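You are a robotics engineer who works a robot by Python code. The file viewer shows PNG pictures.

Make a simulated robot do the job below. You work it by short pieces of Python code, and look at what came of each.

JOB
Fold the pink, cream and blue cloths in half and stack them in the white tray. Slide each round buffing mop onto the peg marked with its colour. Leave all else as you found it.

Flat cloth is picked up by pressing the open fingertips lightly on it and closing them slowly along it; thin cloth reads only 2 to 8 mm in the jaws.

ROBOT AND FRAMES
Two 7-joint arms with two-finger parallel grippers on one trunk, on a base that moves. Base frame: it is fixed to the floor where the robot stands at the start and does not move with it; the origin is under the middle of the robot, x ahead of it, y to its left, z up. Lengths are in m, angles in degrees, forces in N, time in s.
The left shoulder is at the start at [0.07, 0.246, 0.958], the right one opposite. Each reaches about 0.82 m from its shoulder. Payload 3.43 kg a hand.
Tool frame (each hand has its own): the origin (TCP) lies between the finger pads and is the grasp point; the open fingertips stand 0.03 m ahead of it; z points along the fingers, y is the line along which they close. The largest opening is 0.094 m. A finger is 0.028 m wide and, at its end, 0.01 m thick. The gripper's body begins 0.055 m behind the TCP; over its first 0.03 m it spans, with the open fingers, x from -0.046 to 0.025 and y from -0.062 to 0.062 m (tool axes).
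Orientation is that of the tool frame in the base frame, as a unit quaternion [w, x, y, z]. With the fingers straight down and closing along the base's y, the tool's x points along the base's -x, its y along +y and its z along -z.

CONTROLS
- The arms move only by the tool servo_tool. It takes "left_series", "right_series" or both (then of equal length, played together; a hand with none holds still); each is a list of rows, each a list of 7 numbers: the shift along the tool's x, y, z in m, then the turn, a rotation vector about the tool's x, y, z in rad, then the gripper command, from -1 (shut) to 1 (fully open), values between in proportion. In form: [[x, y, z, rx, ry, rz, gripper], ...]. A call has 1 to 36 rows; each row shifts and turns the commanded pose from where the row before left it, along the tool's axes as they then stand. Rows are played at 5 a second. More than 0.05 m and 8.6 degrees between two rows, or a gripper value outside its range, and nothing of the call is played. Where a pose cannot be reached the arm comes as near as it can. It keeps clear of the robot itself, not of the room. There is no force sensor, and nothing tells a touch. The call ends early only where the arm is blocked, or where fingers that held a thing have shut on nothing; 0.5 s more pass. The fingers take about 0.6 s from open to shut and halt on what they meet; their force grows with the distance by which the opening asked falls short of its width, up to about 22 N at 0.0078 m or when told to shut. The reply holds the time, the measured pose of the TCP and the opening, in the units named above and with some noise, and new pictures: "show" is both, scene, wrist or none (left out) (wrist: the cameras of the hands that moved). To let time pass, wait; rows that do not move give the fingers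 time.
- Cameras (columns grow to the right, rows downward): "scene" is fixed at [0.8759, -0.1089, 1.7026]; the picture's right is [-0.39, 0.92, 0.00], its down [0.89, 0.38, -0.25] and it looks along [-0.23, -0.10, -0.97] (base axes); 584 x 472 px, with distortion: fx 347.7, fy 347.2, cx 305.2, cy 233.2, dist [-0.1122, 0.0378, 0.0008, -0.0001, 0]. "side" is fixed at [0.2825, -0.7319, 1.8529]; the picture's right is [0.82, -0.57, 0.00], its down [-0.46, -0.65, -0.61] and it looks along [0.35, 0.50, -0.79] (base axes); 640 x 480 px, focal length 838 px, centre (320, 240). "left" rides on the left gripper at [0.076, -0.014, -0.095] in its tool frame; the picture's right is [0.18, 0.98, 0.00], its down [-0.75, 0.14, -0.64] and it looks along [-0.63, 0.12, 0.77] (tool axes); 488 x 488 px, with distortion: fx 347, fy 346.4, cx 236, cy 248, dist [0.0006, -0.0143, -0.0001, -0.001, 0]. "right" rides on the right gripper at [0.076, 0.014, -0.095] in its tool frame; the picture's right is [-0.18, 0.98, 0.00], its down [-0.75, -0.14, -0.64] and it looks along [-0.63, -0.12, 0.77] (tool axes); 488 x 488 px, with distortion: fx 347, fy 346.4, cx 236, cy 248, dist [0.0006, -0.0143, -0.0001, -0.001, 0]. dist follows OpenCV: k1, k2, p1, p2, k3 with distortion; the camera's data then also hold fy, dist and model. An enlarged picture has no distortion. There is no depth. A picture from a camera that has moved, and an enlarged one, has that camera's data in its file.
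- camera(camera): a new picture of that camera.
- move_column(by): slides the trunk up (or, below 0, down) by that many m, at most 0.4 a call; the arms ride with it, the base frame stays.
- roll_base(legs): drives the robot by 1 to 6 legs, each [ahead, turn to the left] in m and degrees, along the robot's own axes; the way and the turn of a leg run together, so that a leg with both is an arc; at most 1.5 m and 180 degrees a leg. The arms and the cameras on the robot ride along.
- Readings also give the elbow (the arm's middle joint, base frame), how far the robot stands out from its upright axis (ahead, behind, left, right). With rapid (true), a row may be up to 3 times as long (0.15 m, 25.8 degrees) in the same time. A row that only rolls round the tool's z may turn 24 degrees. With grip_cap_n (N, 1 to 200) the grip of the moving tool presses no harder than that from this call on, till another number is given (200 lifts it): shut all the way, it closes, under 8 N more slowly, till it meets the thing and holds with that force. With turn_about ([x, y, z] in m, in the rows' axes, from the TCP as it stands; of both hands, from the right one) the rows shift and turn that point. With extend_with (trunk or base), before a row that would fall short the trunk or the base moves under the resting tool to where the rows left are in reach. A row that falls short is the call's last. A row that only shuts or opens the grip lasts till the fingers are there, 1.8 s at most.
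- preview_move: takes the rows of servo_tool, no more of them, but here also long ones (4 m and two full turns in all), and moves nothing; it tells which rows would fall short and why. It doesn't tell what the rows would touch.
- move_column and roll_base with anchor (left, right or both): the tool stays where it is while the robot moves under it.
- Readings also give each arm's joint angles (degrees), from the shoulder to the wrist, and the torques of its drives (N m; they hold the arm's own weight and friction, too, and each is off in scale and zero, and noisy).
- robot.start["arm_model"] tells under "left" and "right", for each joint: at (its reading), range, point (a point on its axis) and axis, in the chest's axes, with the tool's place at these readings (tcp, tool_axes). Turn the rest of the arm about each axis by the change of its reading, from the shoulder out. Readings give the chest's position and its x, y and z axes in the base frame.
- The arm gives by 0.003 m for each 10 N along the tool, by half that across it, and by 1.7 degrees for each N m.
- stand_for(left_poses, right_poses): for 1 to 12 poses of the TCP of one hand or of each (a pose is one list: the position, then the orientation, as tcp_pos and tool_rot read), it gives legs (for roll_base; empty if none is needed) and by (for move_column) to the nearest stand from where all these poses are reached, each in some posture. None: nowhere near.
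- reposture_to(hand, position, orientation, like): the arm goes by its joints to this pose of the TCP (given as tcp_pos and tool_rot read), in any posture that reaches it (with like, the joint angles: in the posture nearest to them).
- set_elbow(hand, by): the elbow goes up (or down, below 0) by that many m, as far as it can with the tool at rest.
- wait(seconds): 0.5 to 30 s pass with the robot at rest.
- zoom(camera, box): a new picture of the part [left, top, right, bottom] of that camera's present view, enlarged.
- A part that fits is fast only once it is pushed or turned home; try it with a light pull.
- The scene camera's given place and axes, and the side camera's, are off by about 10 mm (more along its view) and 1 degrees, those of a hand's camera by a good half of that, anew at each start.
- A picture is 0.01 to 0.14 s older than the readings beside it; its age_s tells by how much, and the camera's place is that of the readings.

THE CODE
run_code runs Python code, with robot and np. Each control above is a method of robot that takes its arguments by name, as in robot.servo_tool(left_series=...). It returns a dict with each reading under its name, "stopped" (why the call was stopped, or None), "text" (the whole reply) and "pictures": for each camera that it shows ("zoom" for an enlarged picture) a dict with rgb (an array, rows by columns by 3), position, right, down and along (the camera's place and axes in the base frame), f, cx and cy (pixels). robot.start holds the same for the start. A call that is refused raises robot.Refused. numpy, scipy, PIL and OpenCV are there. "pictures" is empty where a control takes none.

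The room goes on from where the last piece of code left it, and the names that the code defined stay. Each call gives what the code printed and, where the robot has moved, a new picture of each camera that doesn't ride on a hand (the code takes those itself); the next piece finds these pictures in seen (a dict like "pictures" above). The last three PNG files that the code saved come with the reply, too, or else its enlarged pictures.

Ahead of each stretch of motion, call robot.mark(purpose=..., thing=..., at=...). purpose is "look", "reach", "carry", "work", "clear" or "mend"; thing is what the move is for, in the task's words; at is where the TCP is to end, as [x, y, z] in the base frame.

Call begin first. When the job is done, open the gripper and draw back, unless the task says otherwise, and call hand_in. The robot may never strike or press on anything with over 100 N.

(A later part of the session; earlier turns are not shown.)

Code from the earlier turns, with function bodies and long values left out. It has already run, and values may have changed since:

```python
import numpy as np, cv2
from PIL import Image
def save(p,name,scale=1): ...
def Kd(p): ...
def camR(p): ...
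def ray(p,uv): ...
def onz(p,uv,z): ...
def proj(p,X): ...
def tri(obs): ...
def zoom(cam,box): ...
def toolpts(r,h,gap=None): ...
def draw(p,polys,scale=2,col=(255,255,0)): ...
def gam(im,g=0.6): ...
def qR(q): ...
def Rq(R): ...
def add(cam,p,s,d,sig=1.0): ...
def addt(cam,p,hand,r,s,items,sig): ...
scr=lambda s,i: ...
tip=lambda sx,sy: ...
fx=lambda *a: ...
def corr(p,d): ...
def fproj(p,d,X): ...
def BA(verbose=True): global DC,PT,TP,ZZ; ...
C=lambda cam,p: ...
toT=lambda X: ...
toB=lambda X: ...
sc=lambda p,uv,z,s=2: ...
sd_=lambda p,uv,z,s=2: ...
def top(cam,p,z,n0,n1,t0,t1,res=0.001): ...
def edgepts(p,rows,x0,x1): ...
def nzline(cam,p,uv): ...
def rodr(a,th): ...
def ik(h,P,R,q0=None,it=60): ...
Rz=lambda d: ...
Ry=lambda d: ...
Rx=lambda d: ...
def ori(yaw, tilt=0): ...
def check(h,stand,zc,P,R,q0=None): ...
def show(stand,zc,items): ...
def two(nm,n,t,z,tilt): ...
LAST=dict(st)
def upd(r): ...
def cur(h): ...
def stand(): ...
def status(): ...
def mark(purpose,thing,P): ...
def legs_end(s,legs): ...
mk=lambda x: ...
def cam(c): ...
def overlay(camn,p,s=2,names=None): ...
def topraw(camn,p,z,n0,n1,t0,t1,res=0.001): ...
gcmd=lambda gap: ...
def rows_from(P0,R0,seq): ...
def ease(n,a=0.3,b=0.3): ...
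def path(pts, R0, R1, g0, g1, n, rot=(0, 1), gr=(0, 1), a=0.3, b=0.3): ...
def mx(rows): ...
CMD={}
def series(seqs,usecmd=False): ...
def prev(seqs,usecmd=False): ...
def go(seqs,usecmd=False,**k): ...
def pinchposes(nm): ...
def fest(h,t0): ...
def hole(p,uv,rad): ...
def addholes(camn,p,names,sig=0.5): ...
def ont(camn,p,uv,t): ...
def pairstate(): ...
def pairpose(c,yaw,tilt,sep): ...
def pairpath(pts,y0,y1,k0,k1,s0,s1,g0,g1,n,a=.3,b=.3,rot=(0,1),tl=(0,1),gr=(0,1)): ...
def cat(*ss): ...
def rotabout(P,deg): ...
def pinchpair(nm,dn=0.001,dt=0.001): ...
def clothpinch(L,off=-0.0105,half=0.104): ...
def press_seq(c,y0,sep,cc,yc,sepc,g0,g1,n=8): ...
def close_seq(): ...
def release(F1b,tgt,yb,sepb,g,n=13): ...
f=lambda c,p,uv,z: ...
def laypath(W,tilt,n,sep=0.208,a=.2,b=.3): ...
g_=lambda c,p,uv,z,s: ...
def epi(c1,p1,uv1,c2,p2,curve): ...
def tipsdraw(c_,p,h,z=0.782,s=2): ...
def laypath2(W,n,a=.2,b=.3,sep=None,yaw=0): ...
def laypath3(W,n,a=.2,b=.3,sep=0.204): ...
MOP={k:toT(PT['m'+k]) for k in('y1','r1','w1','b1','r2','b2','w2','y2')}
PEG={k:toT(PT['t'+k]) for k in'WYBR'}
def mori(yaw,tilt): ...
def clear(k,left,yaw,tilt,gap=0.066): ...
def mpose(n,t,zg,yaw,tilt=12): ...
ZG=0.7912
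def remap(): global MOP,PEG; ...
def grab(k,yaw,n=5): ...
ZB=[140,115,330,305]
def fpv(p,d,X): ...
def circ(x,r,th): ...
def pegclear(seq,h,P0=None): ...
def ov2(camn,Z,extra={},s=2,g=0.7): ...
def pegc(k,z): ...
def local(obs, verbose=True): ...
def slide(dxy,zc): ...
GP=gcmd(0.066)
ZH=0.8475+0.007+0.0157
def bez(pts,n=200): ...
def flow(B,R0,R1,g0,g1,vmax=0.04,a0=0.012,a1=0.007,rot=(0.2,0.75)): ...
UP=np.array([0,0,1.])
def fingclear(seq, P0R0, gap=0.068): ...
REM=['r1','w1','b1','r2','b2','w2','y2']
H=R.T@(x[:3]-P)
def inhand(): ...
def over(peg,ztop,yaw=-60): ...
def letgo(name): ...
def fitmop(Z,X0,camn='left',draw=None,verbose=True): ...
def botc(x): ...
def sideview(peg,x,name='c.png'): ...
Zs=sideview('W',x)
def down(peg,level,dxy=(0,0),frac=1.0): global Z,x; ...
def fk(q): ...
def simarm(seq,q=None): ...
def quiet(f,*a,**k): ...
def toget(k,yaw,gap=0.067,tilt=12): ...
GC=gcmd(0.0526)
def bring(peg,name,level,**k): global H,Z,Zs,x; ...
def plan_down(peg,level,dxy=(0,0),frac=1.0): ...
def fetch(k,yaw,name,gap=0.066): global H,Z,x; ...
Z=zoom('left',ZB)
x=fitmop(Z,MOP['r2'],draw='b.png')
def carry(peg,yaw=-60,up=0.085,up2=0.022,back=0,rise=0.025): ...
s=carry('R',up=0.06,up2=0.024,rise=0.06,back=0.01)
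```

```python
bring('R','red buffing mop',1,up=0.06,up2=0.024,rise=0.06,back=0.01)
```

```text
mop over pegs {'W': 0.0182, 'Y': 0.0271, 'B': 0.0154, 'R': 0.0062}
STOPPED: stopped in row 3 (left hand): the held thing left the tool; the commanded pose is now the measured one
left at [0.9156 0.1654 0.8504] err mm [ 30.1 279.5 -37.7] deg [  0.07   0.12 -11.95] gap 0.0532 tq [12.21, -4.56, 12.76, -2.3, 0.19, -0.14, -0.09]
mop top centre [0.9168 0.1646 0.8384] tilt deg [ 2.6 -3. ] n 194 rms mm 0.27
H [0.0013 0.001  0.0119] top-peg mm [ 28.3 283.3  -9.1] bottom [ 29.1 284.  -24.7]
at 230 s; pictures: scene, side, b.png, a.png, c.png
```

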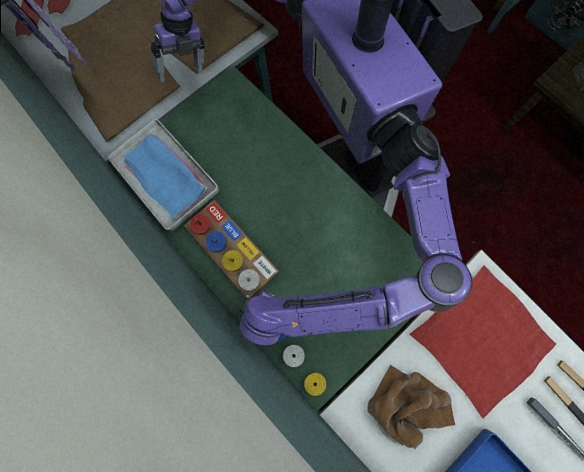

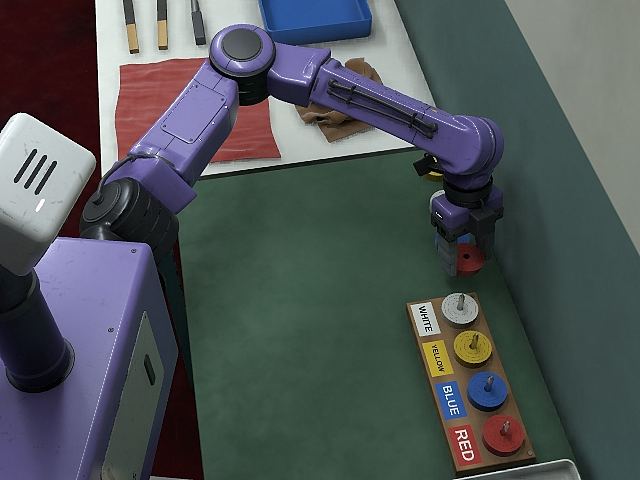

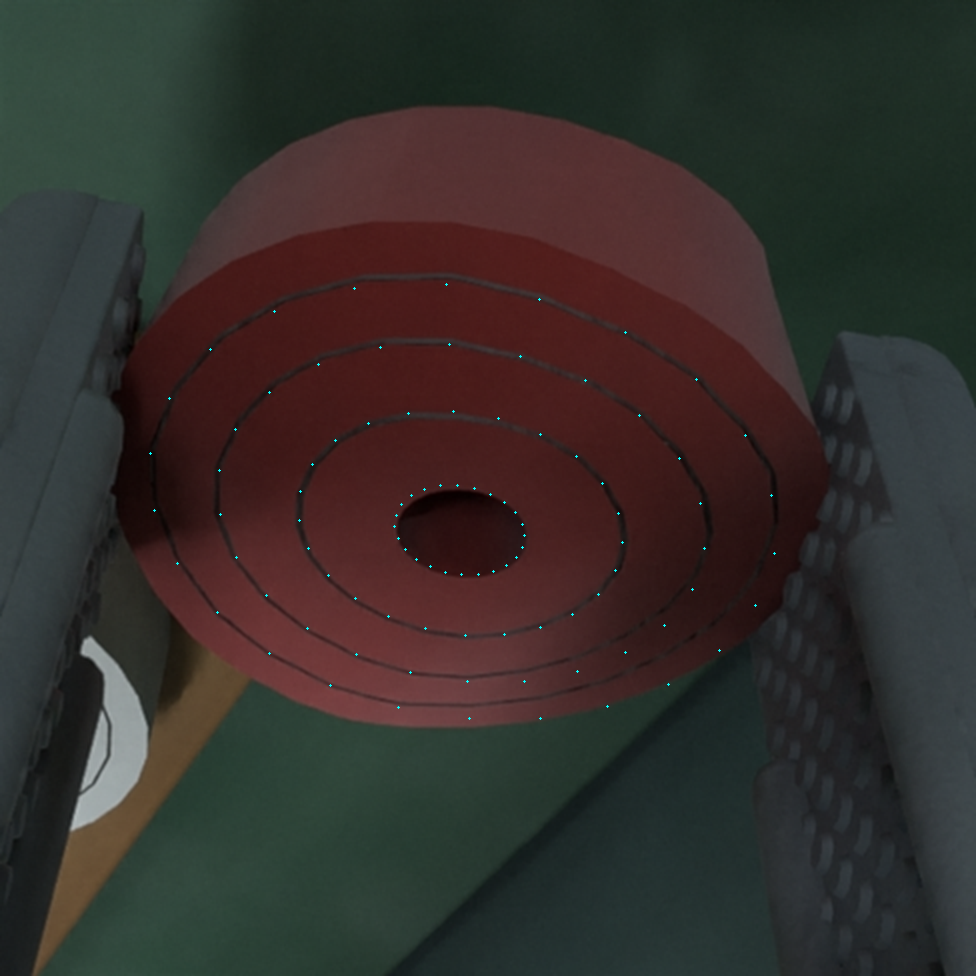

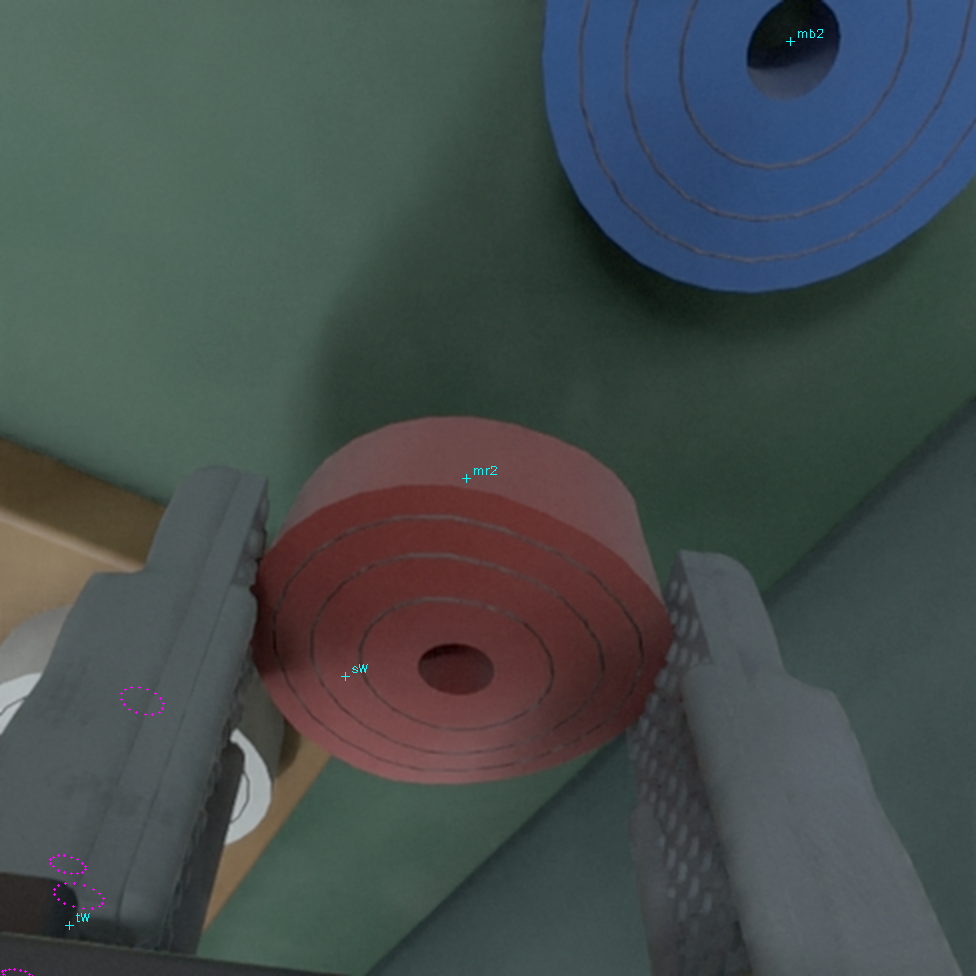

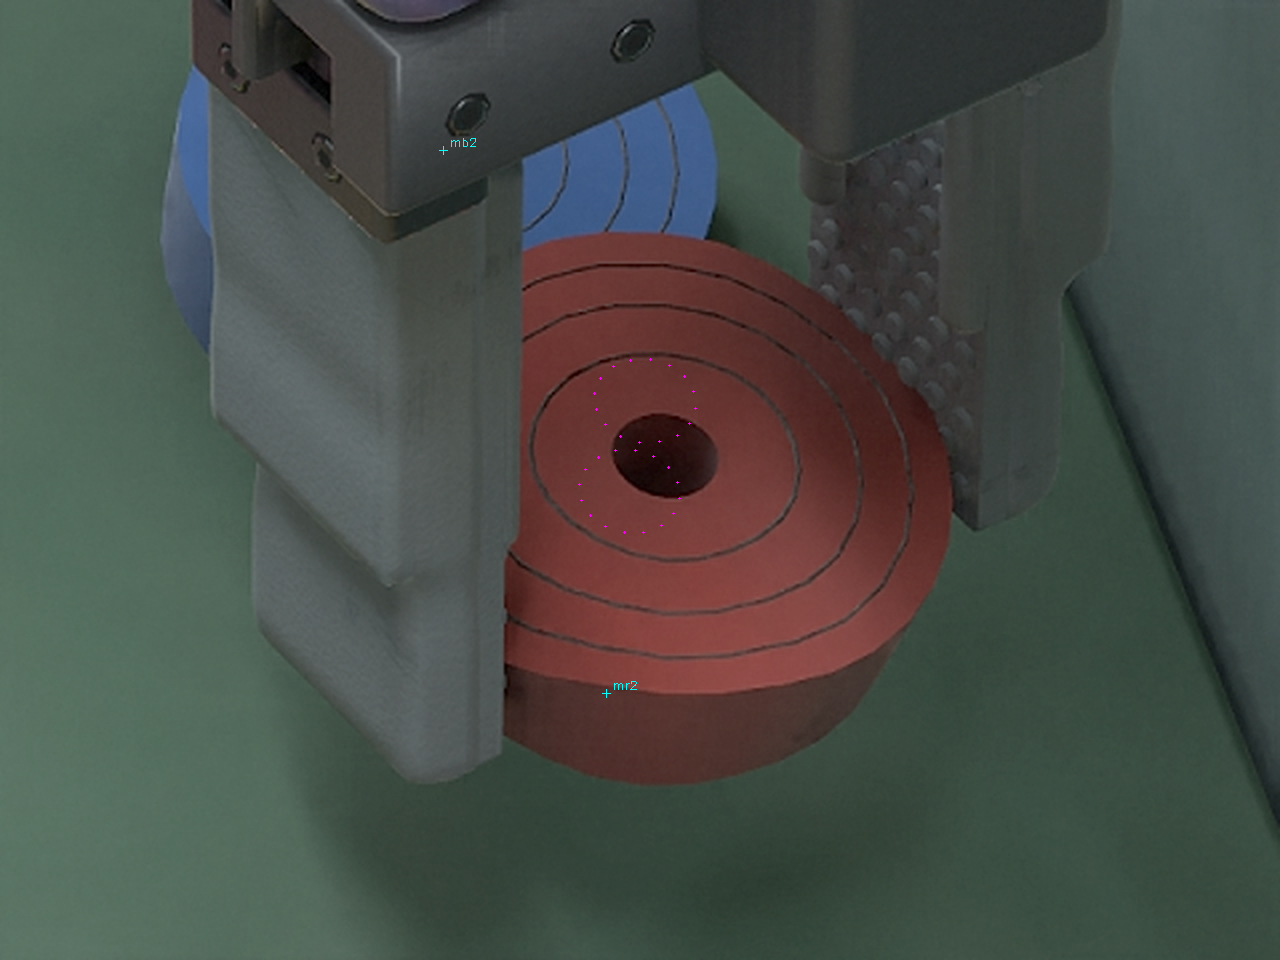

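```python
CMD['left']=cur('left');TERR=np.zeros(3)
def tri2(a,b):
    A=[];B=[]
    for camn,p,uv in(a,b):
        q=C(camn,p);d=q['along']+q['right']*(uv[0]-p['cx'])/p['f']+q['down']*(uv[1]-p['cy'])/p['f'];d=toT(d/np.linalg.norm(d));M=np.eye(3)-np.outer(d,d);A.append(M);B.append(M@toT(q['position']))
    X=np.linalg.solve(sum(A),sum(B));return X,[round(float(np.linalg.norm(M@X-b)*1000),2) for M,b in zip(A,B)]
X,e=tri2(('left',Z,np.array([460,534])/2),('side',Zs,np.array([665,455])/2));print(X,e)
P,R=cur('left');print(R.T@(X-P))
x=np.r_[X,0,0];Zs=sideview('R',x)
s=carry('R',up=0.055,up2=0.024,rise=0.025,back=0.01);print(np.array([a[0] for a in s]).round(3));prev({'left':s},True);print(fingclear(s,CMD['left'],0.054))
```

```text
[0.9184 0.1607 0.8346] [0.25, 0.25]
[-0.0019  0.0013  0.0165]
mop over pegs {'W': 0.021, 'Y': 0.0281, 'B': 0.0162, 'R': 0.007}
[[ 0.916  0.165  0.856]
 [ 0.916  0.165  0.87 ]
 [ 0.912  0.157  0.89 ]
 [ 0.907  0.128  0.903]
 [ 0.903  0.09   0.908]
 [ 0.899  0.052  0.91 ]
 [ 0.896  0.014  0.91 ]
 [ 0.892 -0.024  0.907]
 [ 0.889 -0.058  0.903]
 [ 0.887 -0.083  0.899]
 [ 0.886 -0.101  0.894]
 [ 0.885 -0.112  0.889]
 [ 0.885 -0.115  0.886]]
{'left_series': (np.float64(0.0384), np.float64(2.6), 13)}
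every row is in reach
{'W': 0.0296, 'Y': 0.0341, 'B': 0.0255, 'R': 0.0234}
at 230 s; pictures: scene, side, c.png
```

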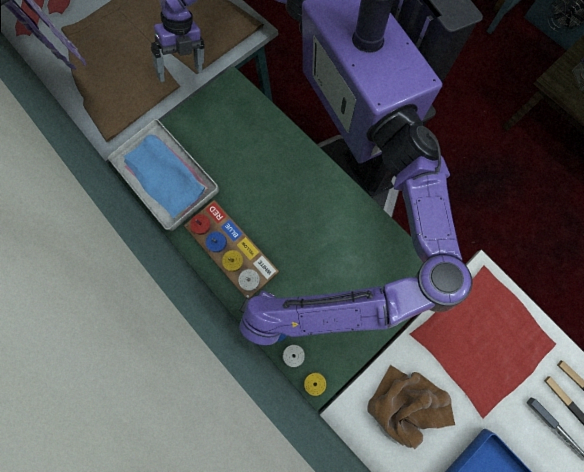

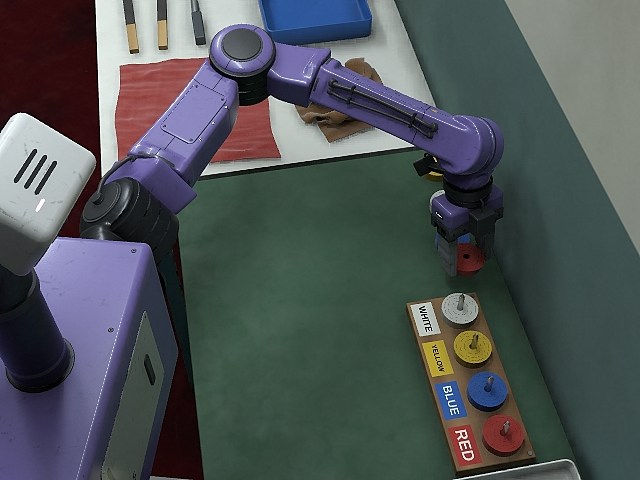

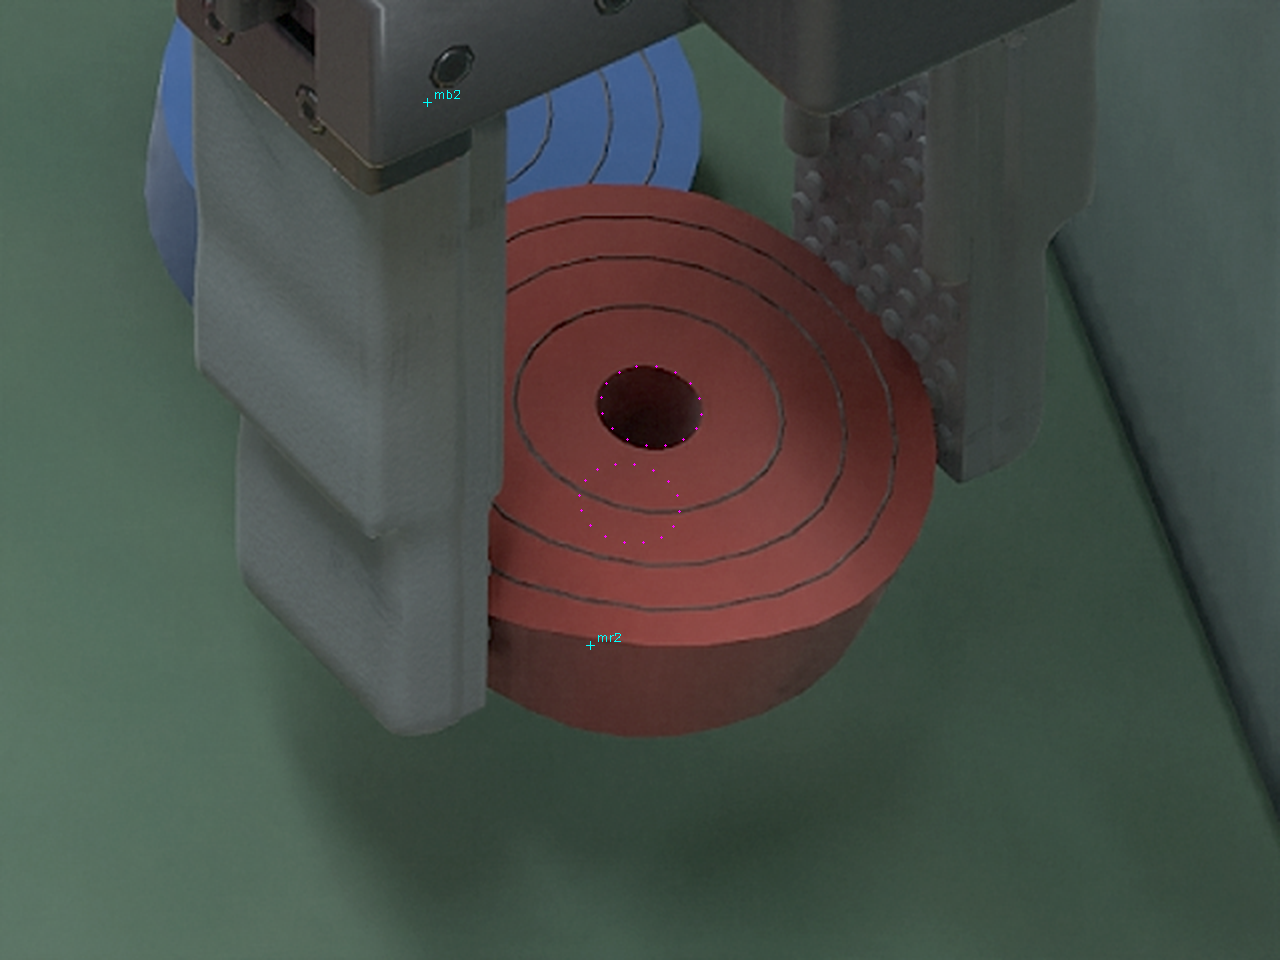

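```python
def bring(peg,name,level,**k):
    global x,Z,H,Zs,HT
    seq=carry(peg,**k);mark('carry',name,over(peg,0.8136+0.0157*level)[0]);H=inhand()[0]
    r=go({'left':seq},True)
    if r.get('stopped'): CMD['left']=cur('left')
    Z=zoom('left',ZB);P,R=cur('left');HT=P+R@H;x=fitmop(Z,HT,draw='b.png');print('H',inhand()[0],'top-peg mm',((x[:3]-PEG[peg])*1000).round(1),'bottom',((botc(x)-PEG[peg])*1000).round(1),'as held before',((HT-PEG[peg])*1000).round(1))
    ex={k+str(z):pegc(k,z) for k in PEG for z in(0.841,)}
    Image.fromarray(ov2('left',zoom('left',[80,0,400,320]),ex)).save('a.png')
    Zs=sideview(peg,x)
bring('R','red buffing mop',1,up=0.055,up2=0.024,rise=0.025,back=0.01)
```

```text
mop over pegs {'W': 0.021, 'Y': 0.0281, 'B': 0.0162, 'R': 0.007}
left at [ 0.885  -0.1149  0.8856] err mm [ 0.2 -0.2 -0.4] deg [ 0.06 -0.03 -0.12] gap 0.0532 tq [14.97, 0.74, 10.96, -3.45, 0.05, -0.07, -0.07]
mop top centre [ 0.8863 -0.1159  0.8741] tilt deg [ 3.2 -2.1] n 199 rms mm 0.29
H [0.0009 0.0007 0.0116] top-peg mm [-2.2  2.9 26.6] bottom [-1.7  3.7 10.9] as held before [ 0.2 -0.1 22.3]
at 233 s; pictures: scene, side, b.png, a.png, c.png
```

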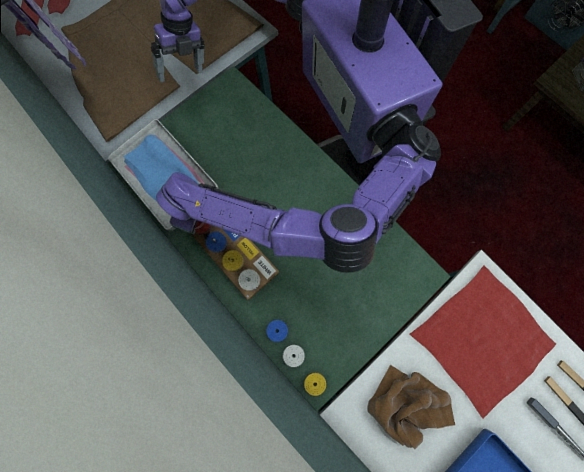

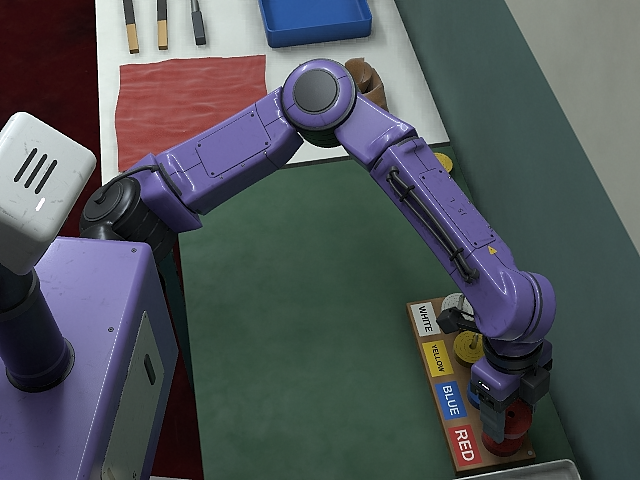

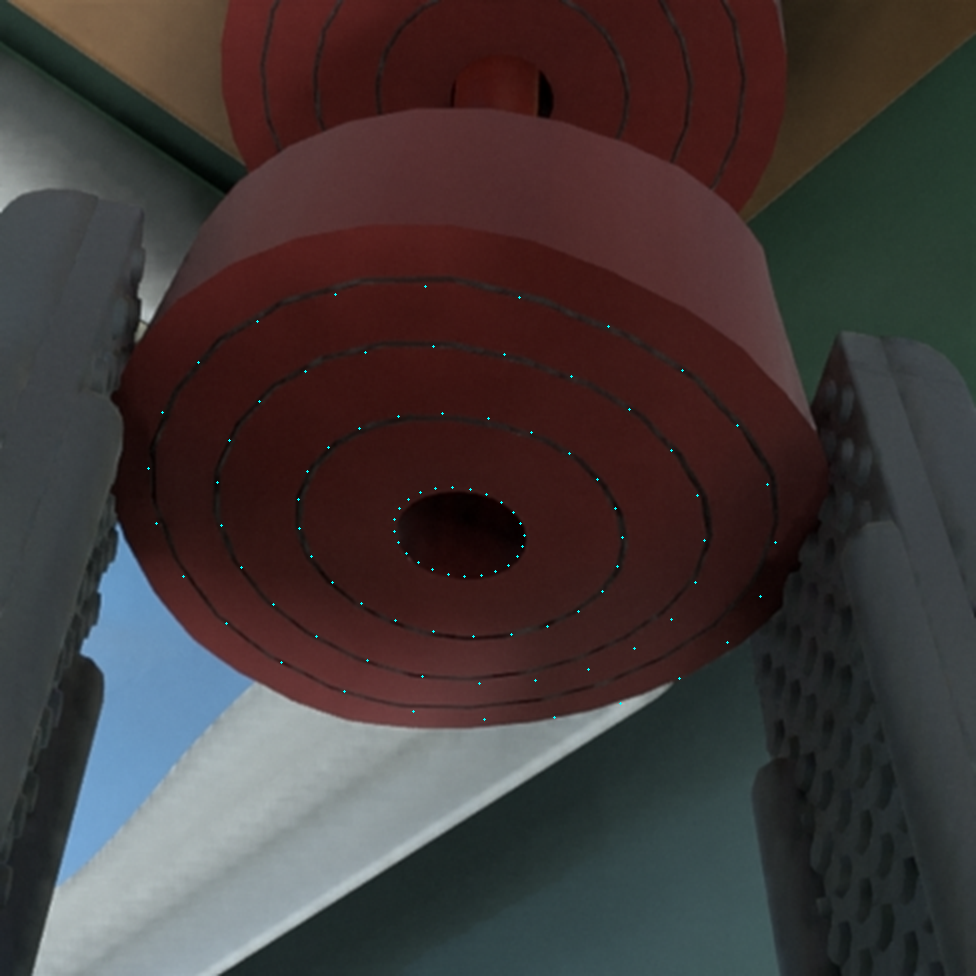

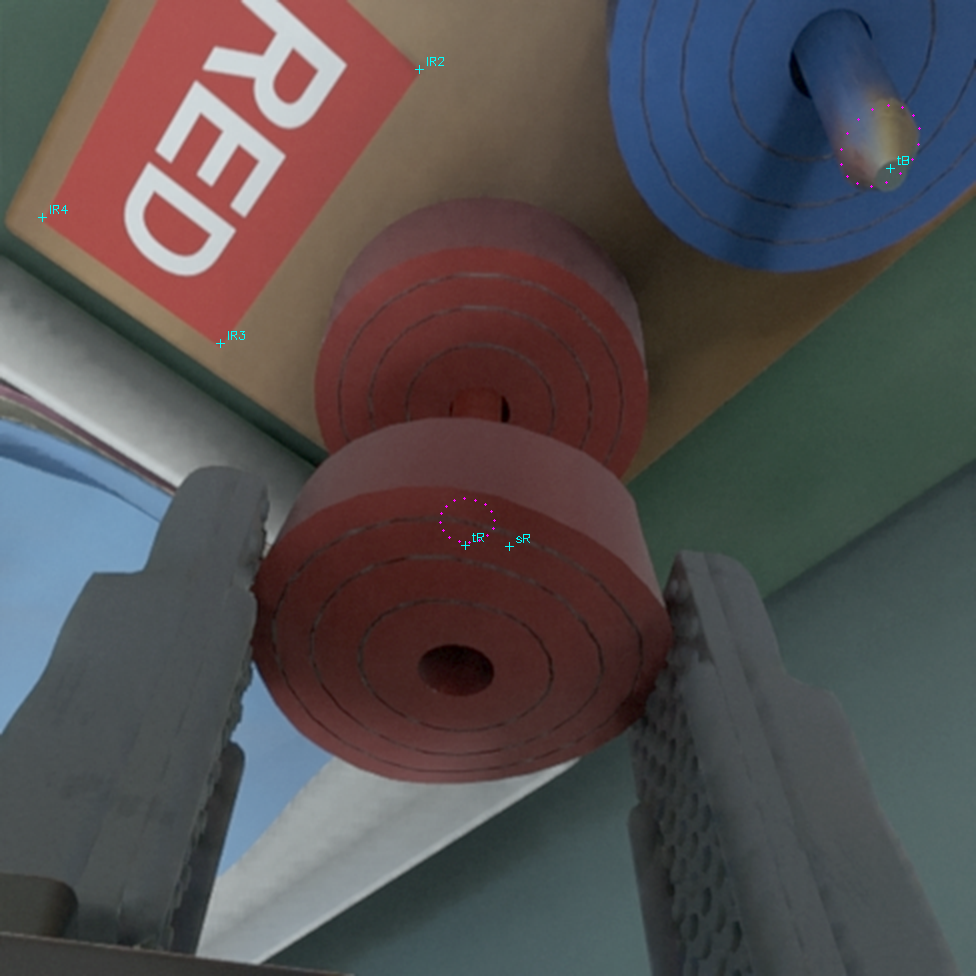

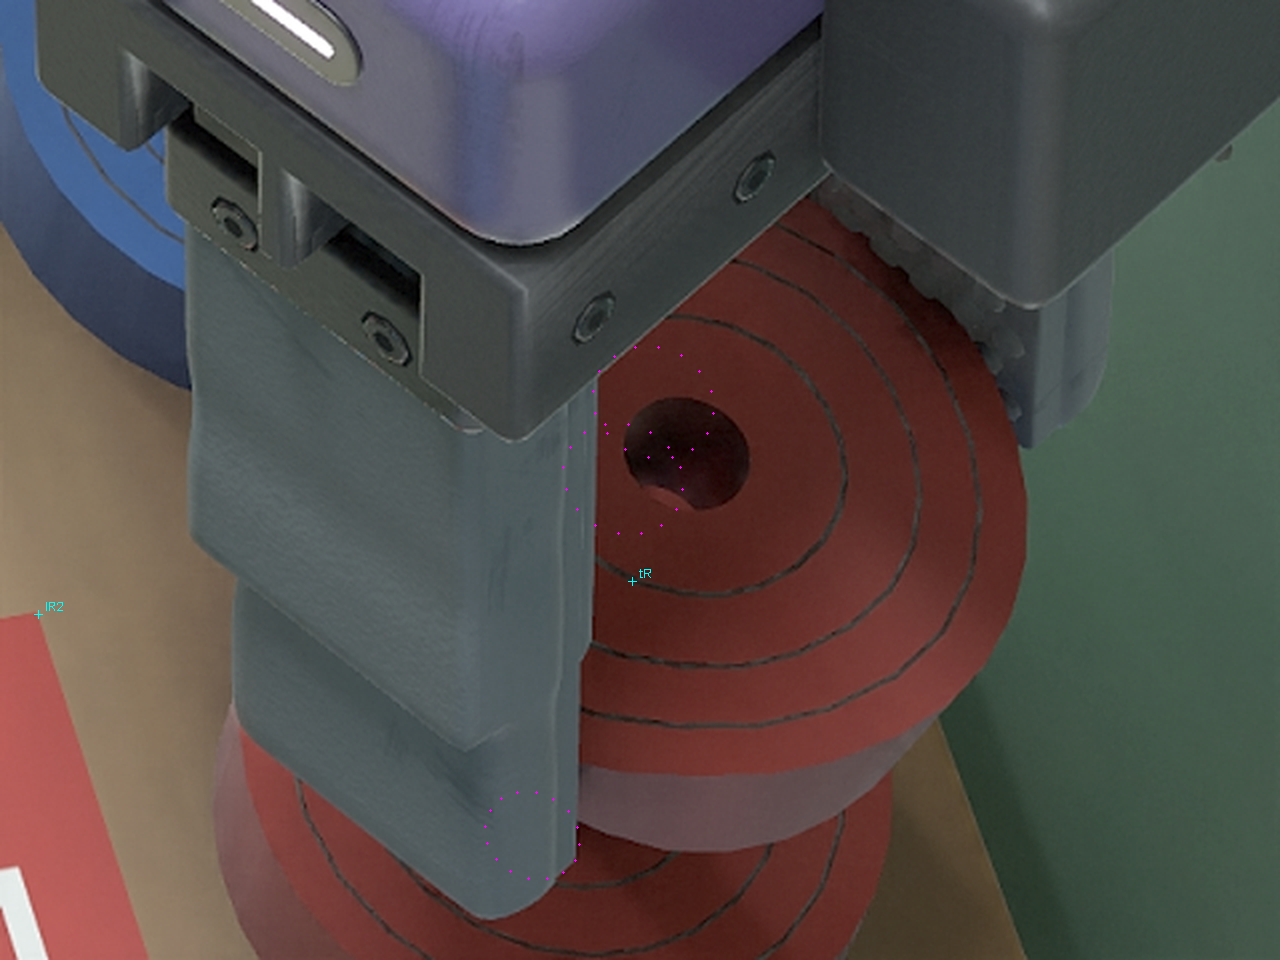

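```python
X,e=tri2(('left',Z,np.array([460,535])/2),('side',Zs,np.array([686,453])/2));print((X-PEG['R'])*1000,e)
if np.linalg.norm((X-HT)[:2])<0.001:
    x=np.r_[(X+HT)/2-UP*0.003,0,0];down('R',1)
```

```text
[ 0.1349 -0.2836 23.0307] [0.05, 0.05]
turn [-0. -0. -0.] shift mm [-0.2  0.2] stop above seat mm 0.4
left at [ 0.8854 -0.1146  0.8487] err mm [ 0.7 -0.1  0.2] deg [ 0.06 -0.03 -0.12] gap 0.0532 tq [15.18, 1.37, 11.49, -3.4, 0.05, -0.16, -0.08]
mop top centre [ 0.8867 -0.1156  0.8369] tilt deg [ 3.2 -2.4] n 193 rms mm 0.29
hole-peg mm [ -1.8   3.2 -10.6]
at 235 s; pictures: scene, side, b.png, c.png
```

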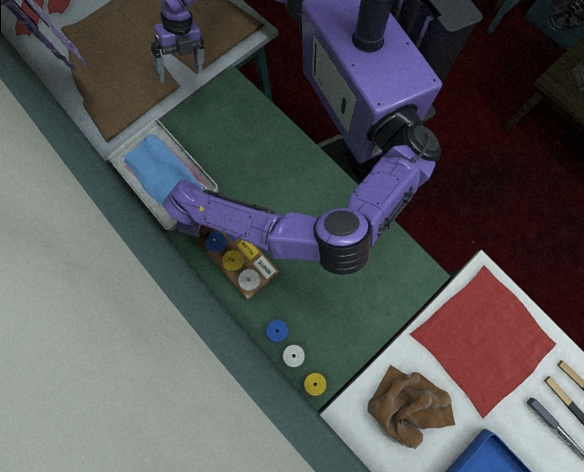

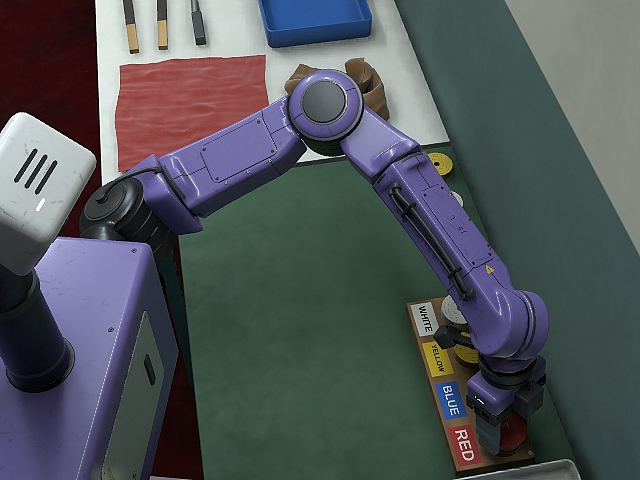

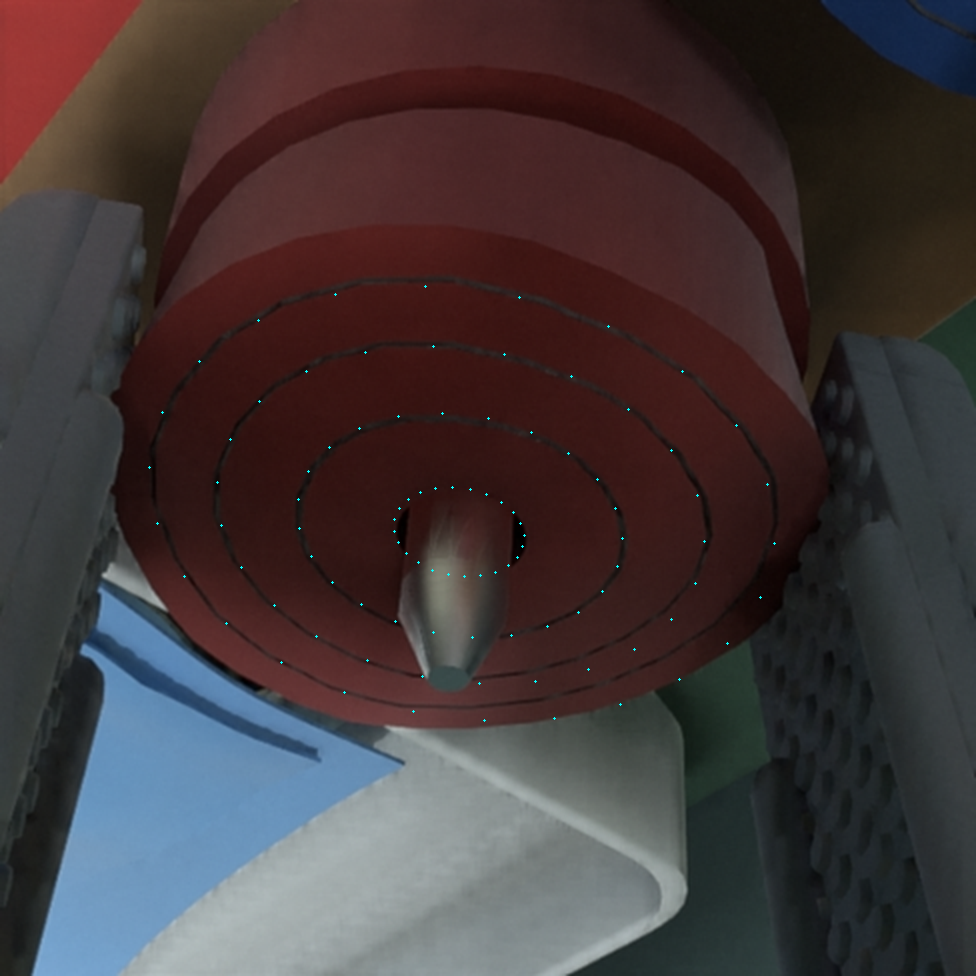

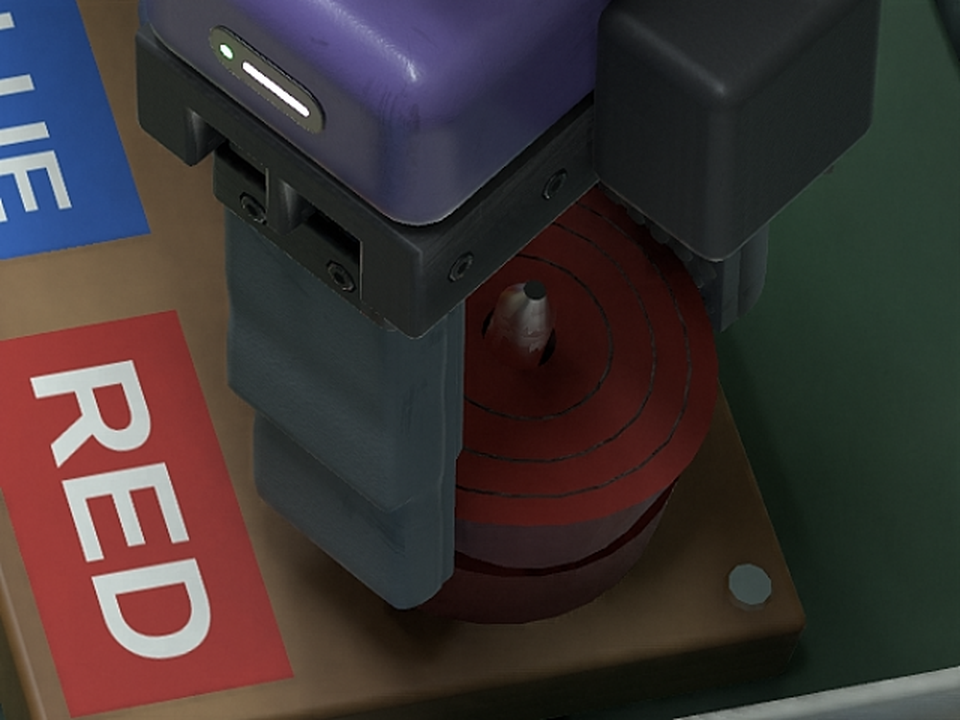

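```python
letgo('red buffing mop')
Z=zoom('left',ZB);x=fitmop(Z,np.r_[PEG['R'][:2],0.8295],draw='b.png');print((x[:3]-PEG['R'])*1000)
REM.remove('r2');TERR=np.array([0.0002,-0.0001,-0.0001])
for yw in(-45,-52,-60,-66): print(yw,clear('b2',REM,yw,12,0.066).round(4))
s=toget('b2',-60,0.066);print(np.array([a[0] for a in s]).round(3));prev({'left':s},True);print(simarm(s)[1][-1])
```

```text
left at [ 0.8848 -0.114   0.8486] err mm [0.1 0.5 0.1] deg [ 0.06 -0.03 -0.12] gap 0.0662 tq [15.69, 0.55, 11.0, -3.8, 0.07, -0.07, -0.12]
mop top centre [ 0.8886 -0.1182  0.8301] tilt deg [0.1 0. ] n 205 rms mm 0.13
[  0.1215   0.5365 -17.4088]
-45 [0.0071 0.0672 0.1782 0.0171]
-52 [0.0116 0.0701 0.1811 0.0135]
-60 [0.0173 0.0742 0.1851 0.0102]
-66 [0.022  0.0776 0.1886 0.0084]
peg clearance {'W': 0.0282, 'Y': 0.0343, 'B': 0.0252, 'R': 0.0237}
[[ 0.885 -0.114  0.855]
 [ 0.885 -0.113  0.871]
 [ 0.887 -0.092  0.889]
 [ 0.89  -0.057  0.9  ]
 [ 0.894 -0.02   0.906]
 [ 0.897  0.018  0.909]
 [ 0.901  0.056  0.909]
 [ 0.905  0.094  0.907]
 [ 0.908  0.131  0.902]
 [ 0.912  0.168  0.894]
 [ 0.915  0.201  0.881]
 [ 0.917  0.224  0.865]
 [ 0.918  0.233  0.844]
 [ 0.918  0.233  0.828]
 [ 0.918  0.233  0.818]
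 [ 0.918  0.233  0.814]
 [ 0.918  0.233  0.814]]
{'left_series': (np.float64(0.038), np.float64(0.0), 17)}
every row is in reach
[0.5949 0.3998 1.0548]
at 236 s; pictures: scene, side, b.png
```

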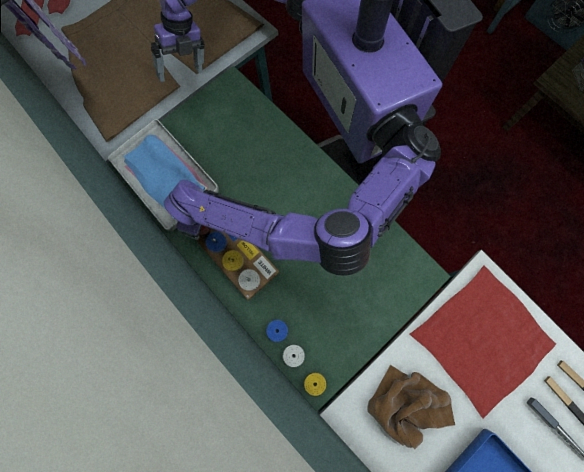

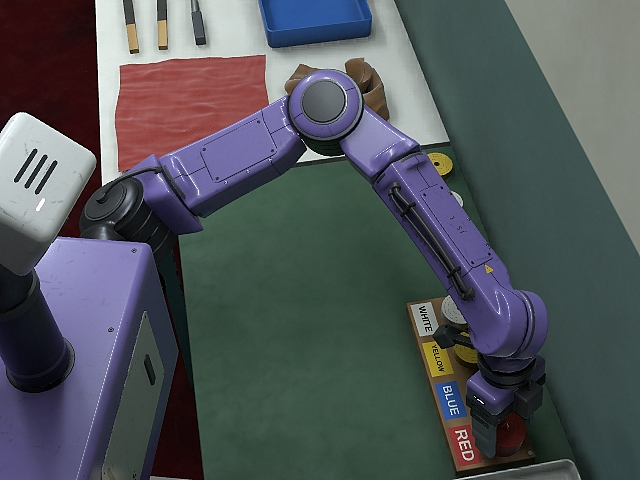

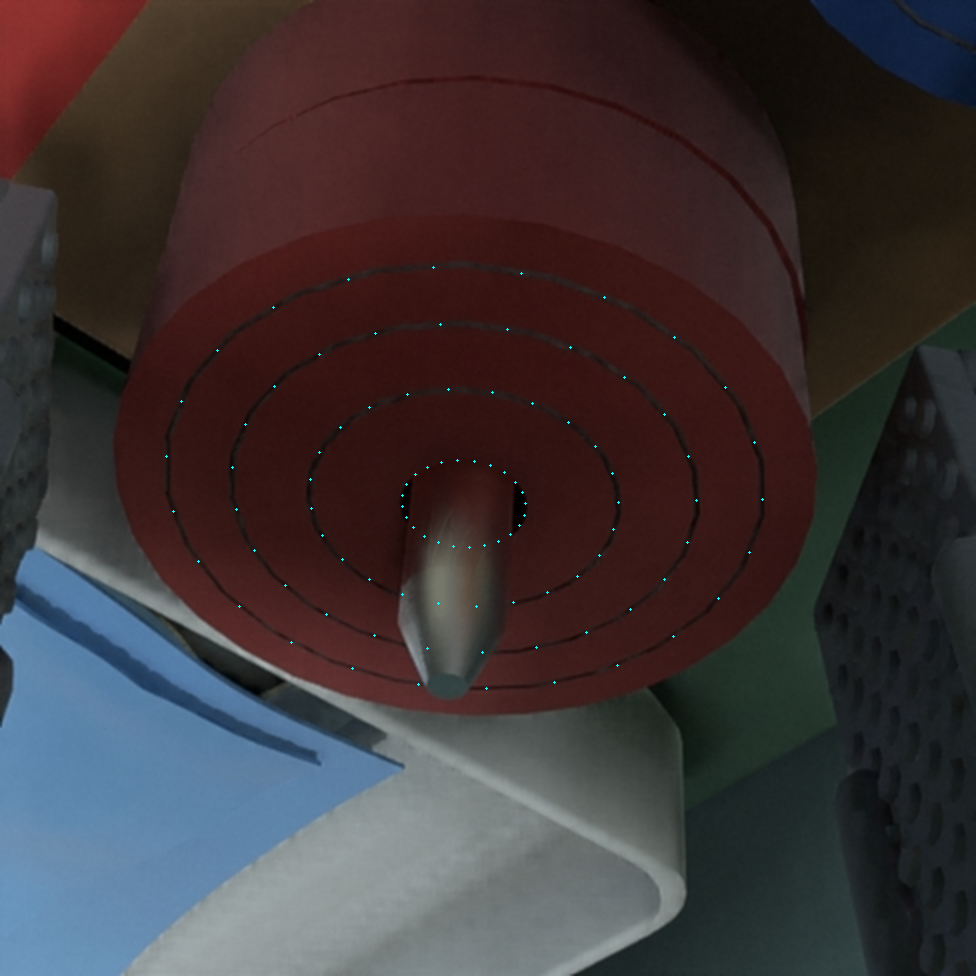

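```python
def toget(k,yaw,gap=0.067,tilt=12):
    P0,R0=CMD['left'];P,R=mpose(MOP[k][0],MOP[k][1],ZG,yaw,tilt);P=P-TERR;D=P+UP*0.028
    A=P0.copy();A[2]=max(0.862,P0[2]+0.024);B=np.r_[[P0],bez([A,A+UP*0.05,D+UP*0.085,D]),[P]]
    seq=flow(B,R0,R,GP,gcmd(gap))
    print('peg clearance',fingclear(seq,CMD['left']))
    return seq+[(P,R,GC)]
def fetch(k,yaw,name,gap=0.066,**kw):
    global H,x,Z
    m0=MOP[k].copy();MOP[k]=m0-mori(yaw,kw.get('tilt',12))[:,1]*0.0012
    try: seq=toget(k,yaw,gap,**kw)
    finally: MOP[k]=m0
    seq[-2]=(seq[-2][0],seq[-2][1],gcmd(0.0595));seq.append(seq[-1])
    mark('reach',name,seq[-1][0]);r=go({'left':seq},True,grip_cap_n=1.5);print('elbow',toT(LAST['left_elbow']))
    if r.get('stopped'): CMD['left']=cur('left')
    Z=zoom('left',ZB);P,R=cur('left');x=fitmop(Z,MOP[k],draw='b.png');H=R.T@(x[:3]-P);print('H',H,'moved',x[:3]-MOP[k])
fetch('b2',-58,'blue buffing mop')
```

```text
peg clearance {'W': 0.027, 'Y': 0.0334, 'B': 0.0264, 'R': 0.0259}
left at [0.9171 0.2328 0.8141] err mm [-0.1  0.2 -0.2] deg [ 0.12  0.02 -0.13] gap 0.0538 tq [10.88, -4.94, 12.01, -1.8, 0.18, -0.07, -0.08]
elbow [0.5935 0.4005 1.057 ]
mop top centre [0.9215 0.2284 0.7955] tilt deg [ 0.  -0.1] n 216 rms mm 0.06
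H [-0.0021  0.0015  0.0194] moved [ 0.0005 -0.0006  0.0002]
at 240 s; pictures: scene, side, b.png
```

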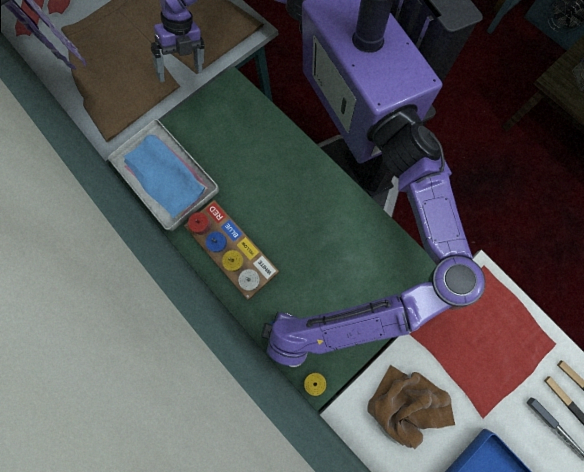

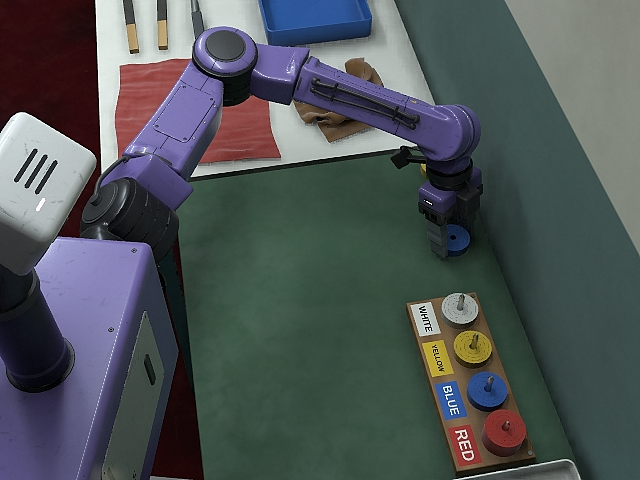

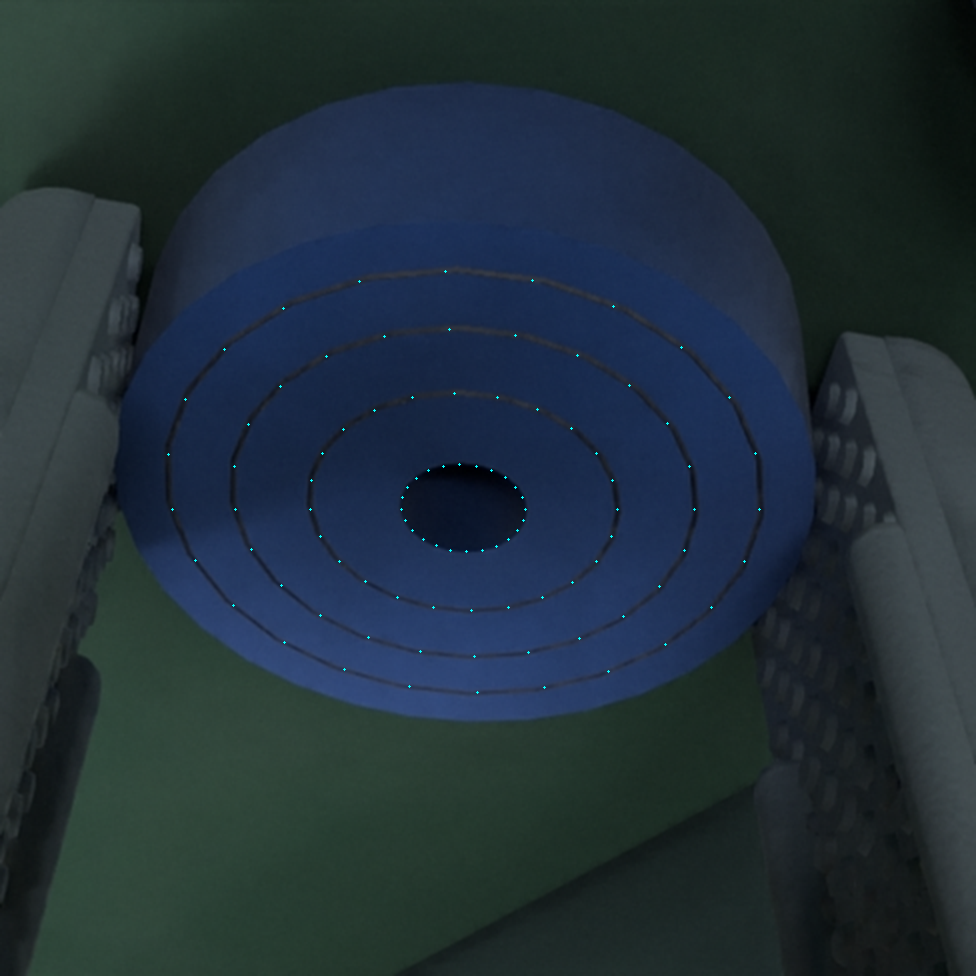

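```python
kw=dict(up=0.07,up2=0.024,rise=0.035,back=0.012)
s=carry('B',**kw);prev({'left':s},True);print(fingclear(s,CMD['left'],0.054))
if min(v for k,v in pegclear(s,inhand()[0]).items() if k!='B')>0.012: bring('B','blue buffing mop',1,**kw)
```

```text
mop over pegs {'W': 0.0186, 'Y': 0.0157, 'B': 0.0071}
{'left_series': (np.float64(0.0396), np.float64(0.4), 13)}
every row is in reach
{'W': 0.0274, 'Y': 0.0263, 'B': 0.0246, 'R': 0.0439}
mop over pegs {'W': 0.0186, 'Y': 0.0157, 'B': 0.0071}
left at [ 0.8845 -0.0459  0.8889] err mm [ 0.4  0.2 -0. ] deg [-0.01  0.14  0.05] gap 0.0538 tq [14.16, -1.06, 11.63, -3.45, 0.03, -0.05, -0.12]
mop top centre [ 0.8887 -0.0502  0.8706] tilt deg [-0.3  0.4] n 216 rms mm 0.13
H [-0.002   0.0016  0.0191] top-peg mm [ 0.2  0.5 23.1] bottom [0.1 0.4 7.4] as held before [ 0.1  0.3 22.8]
at 243 s; pictures: scene, side, b.png, a.png, c.png
```

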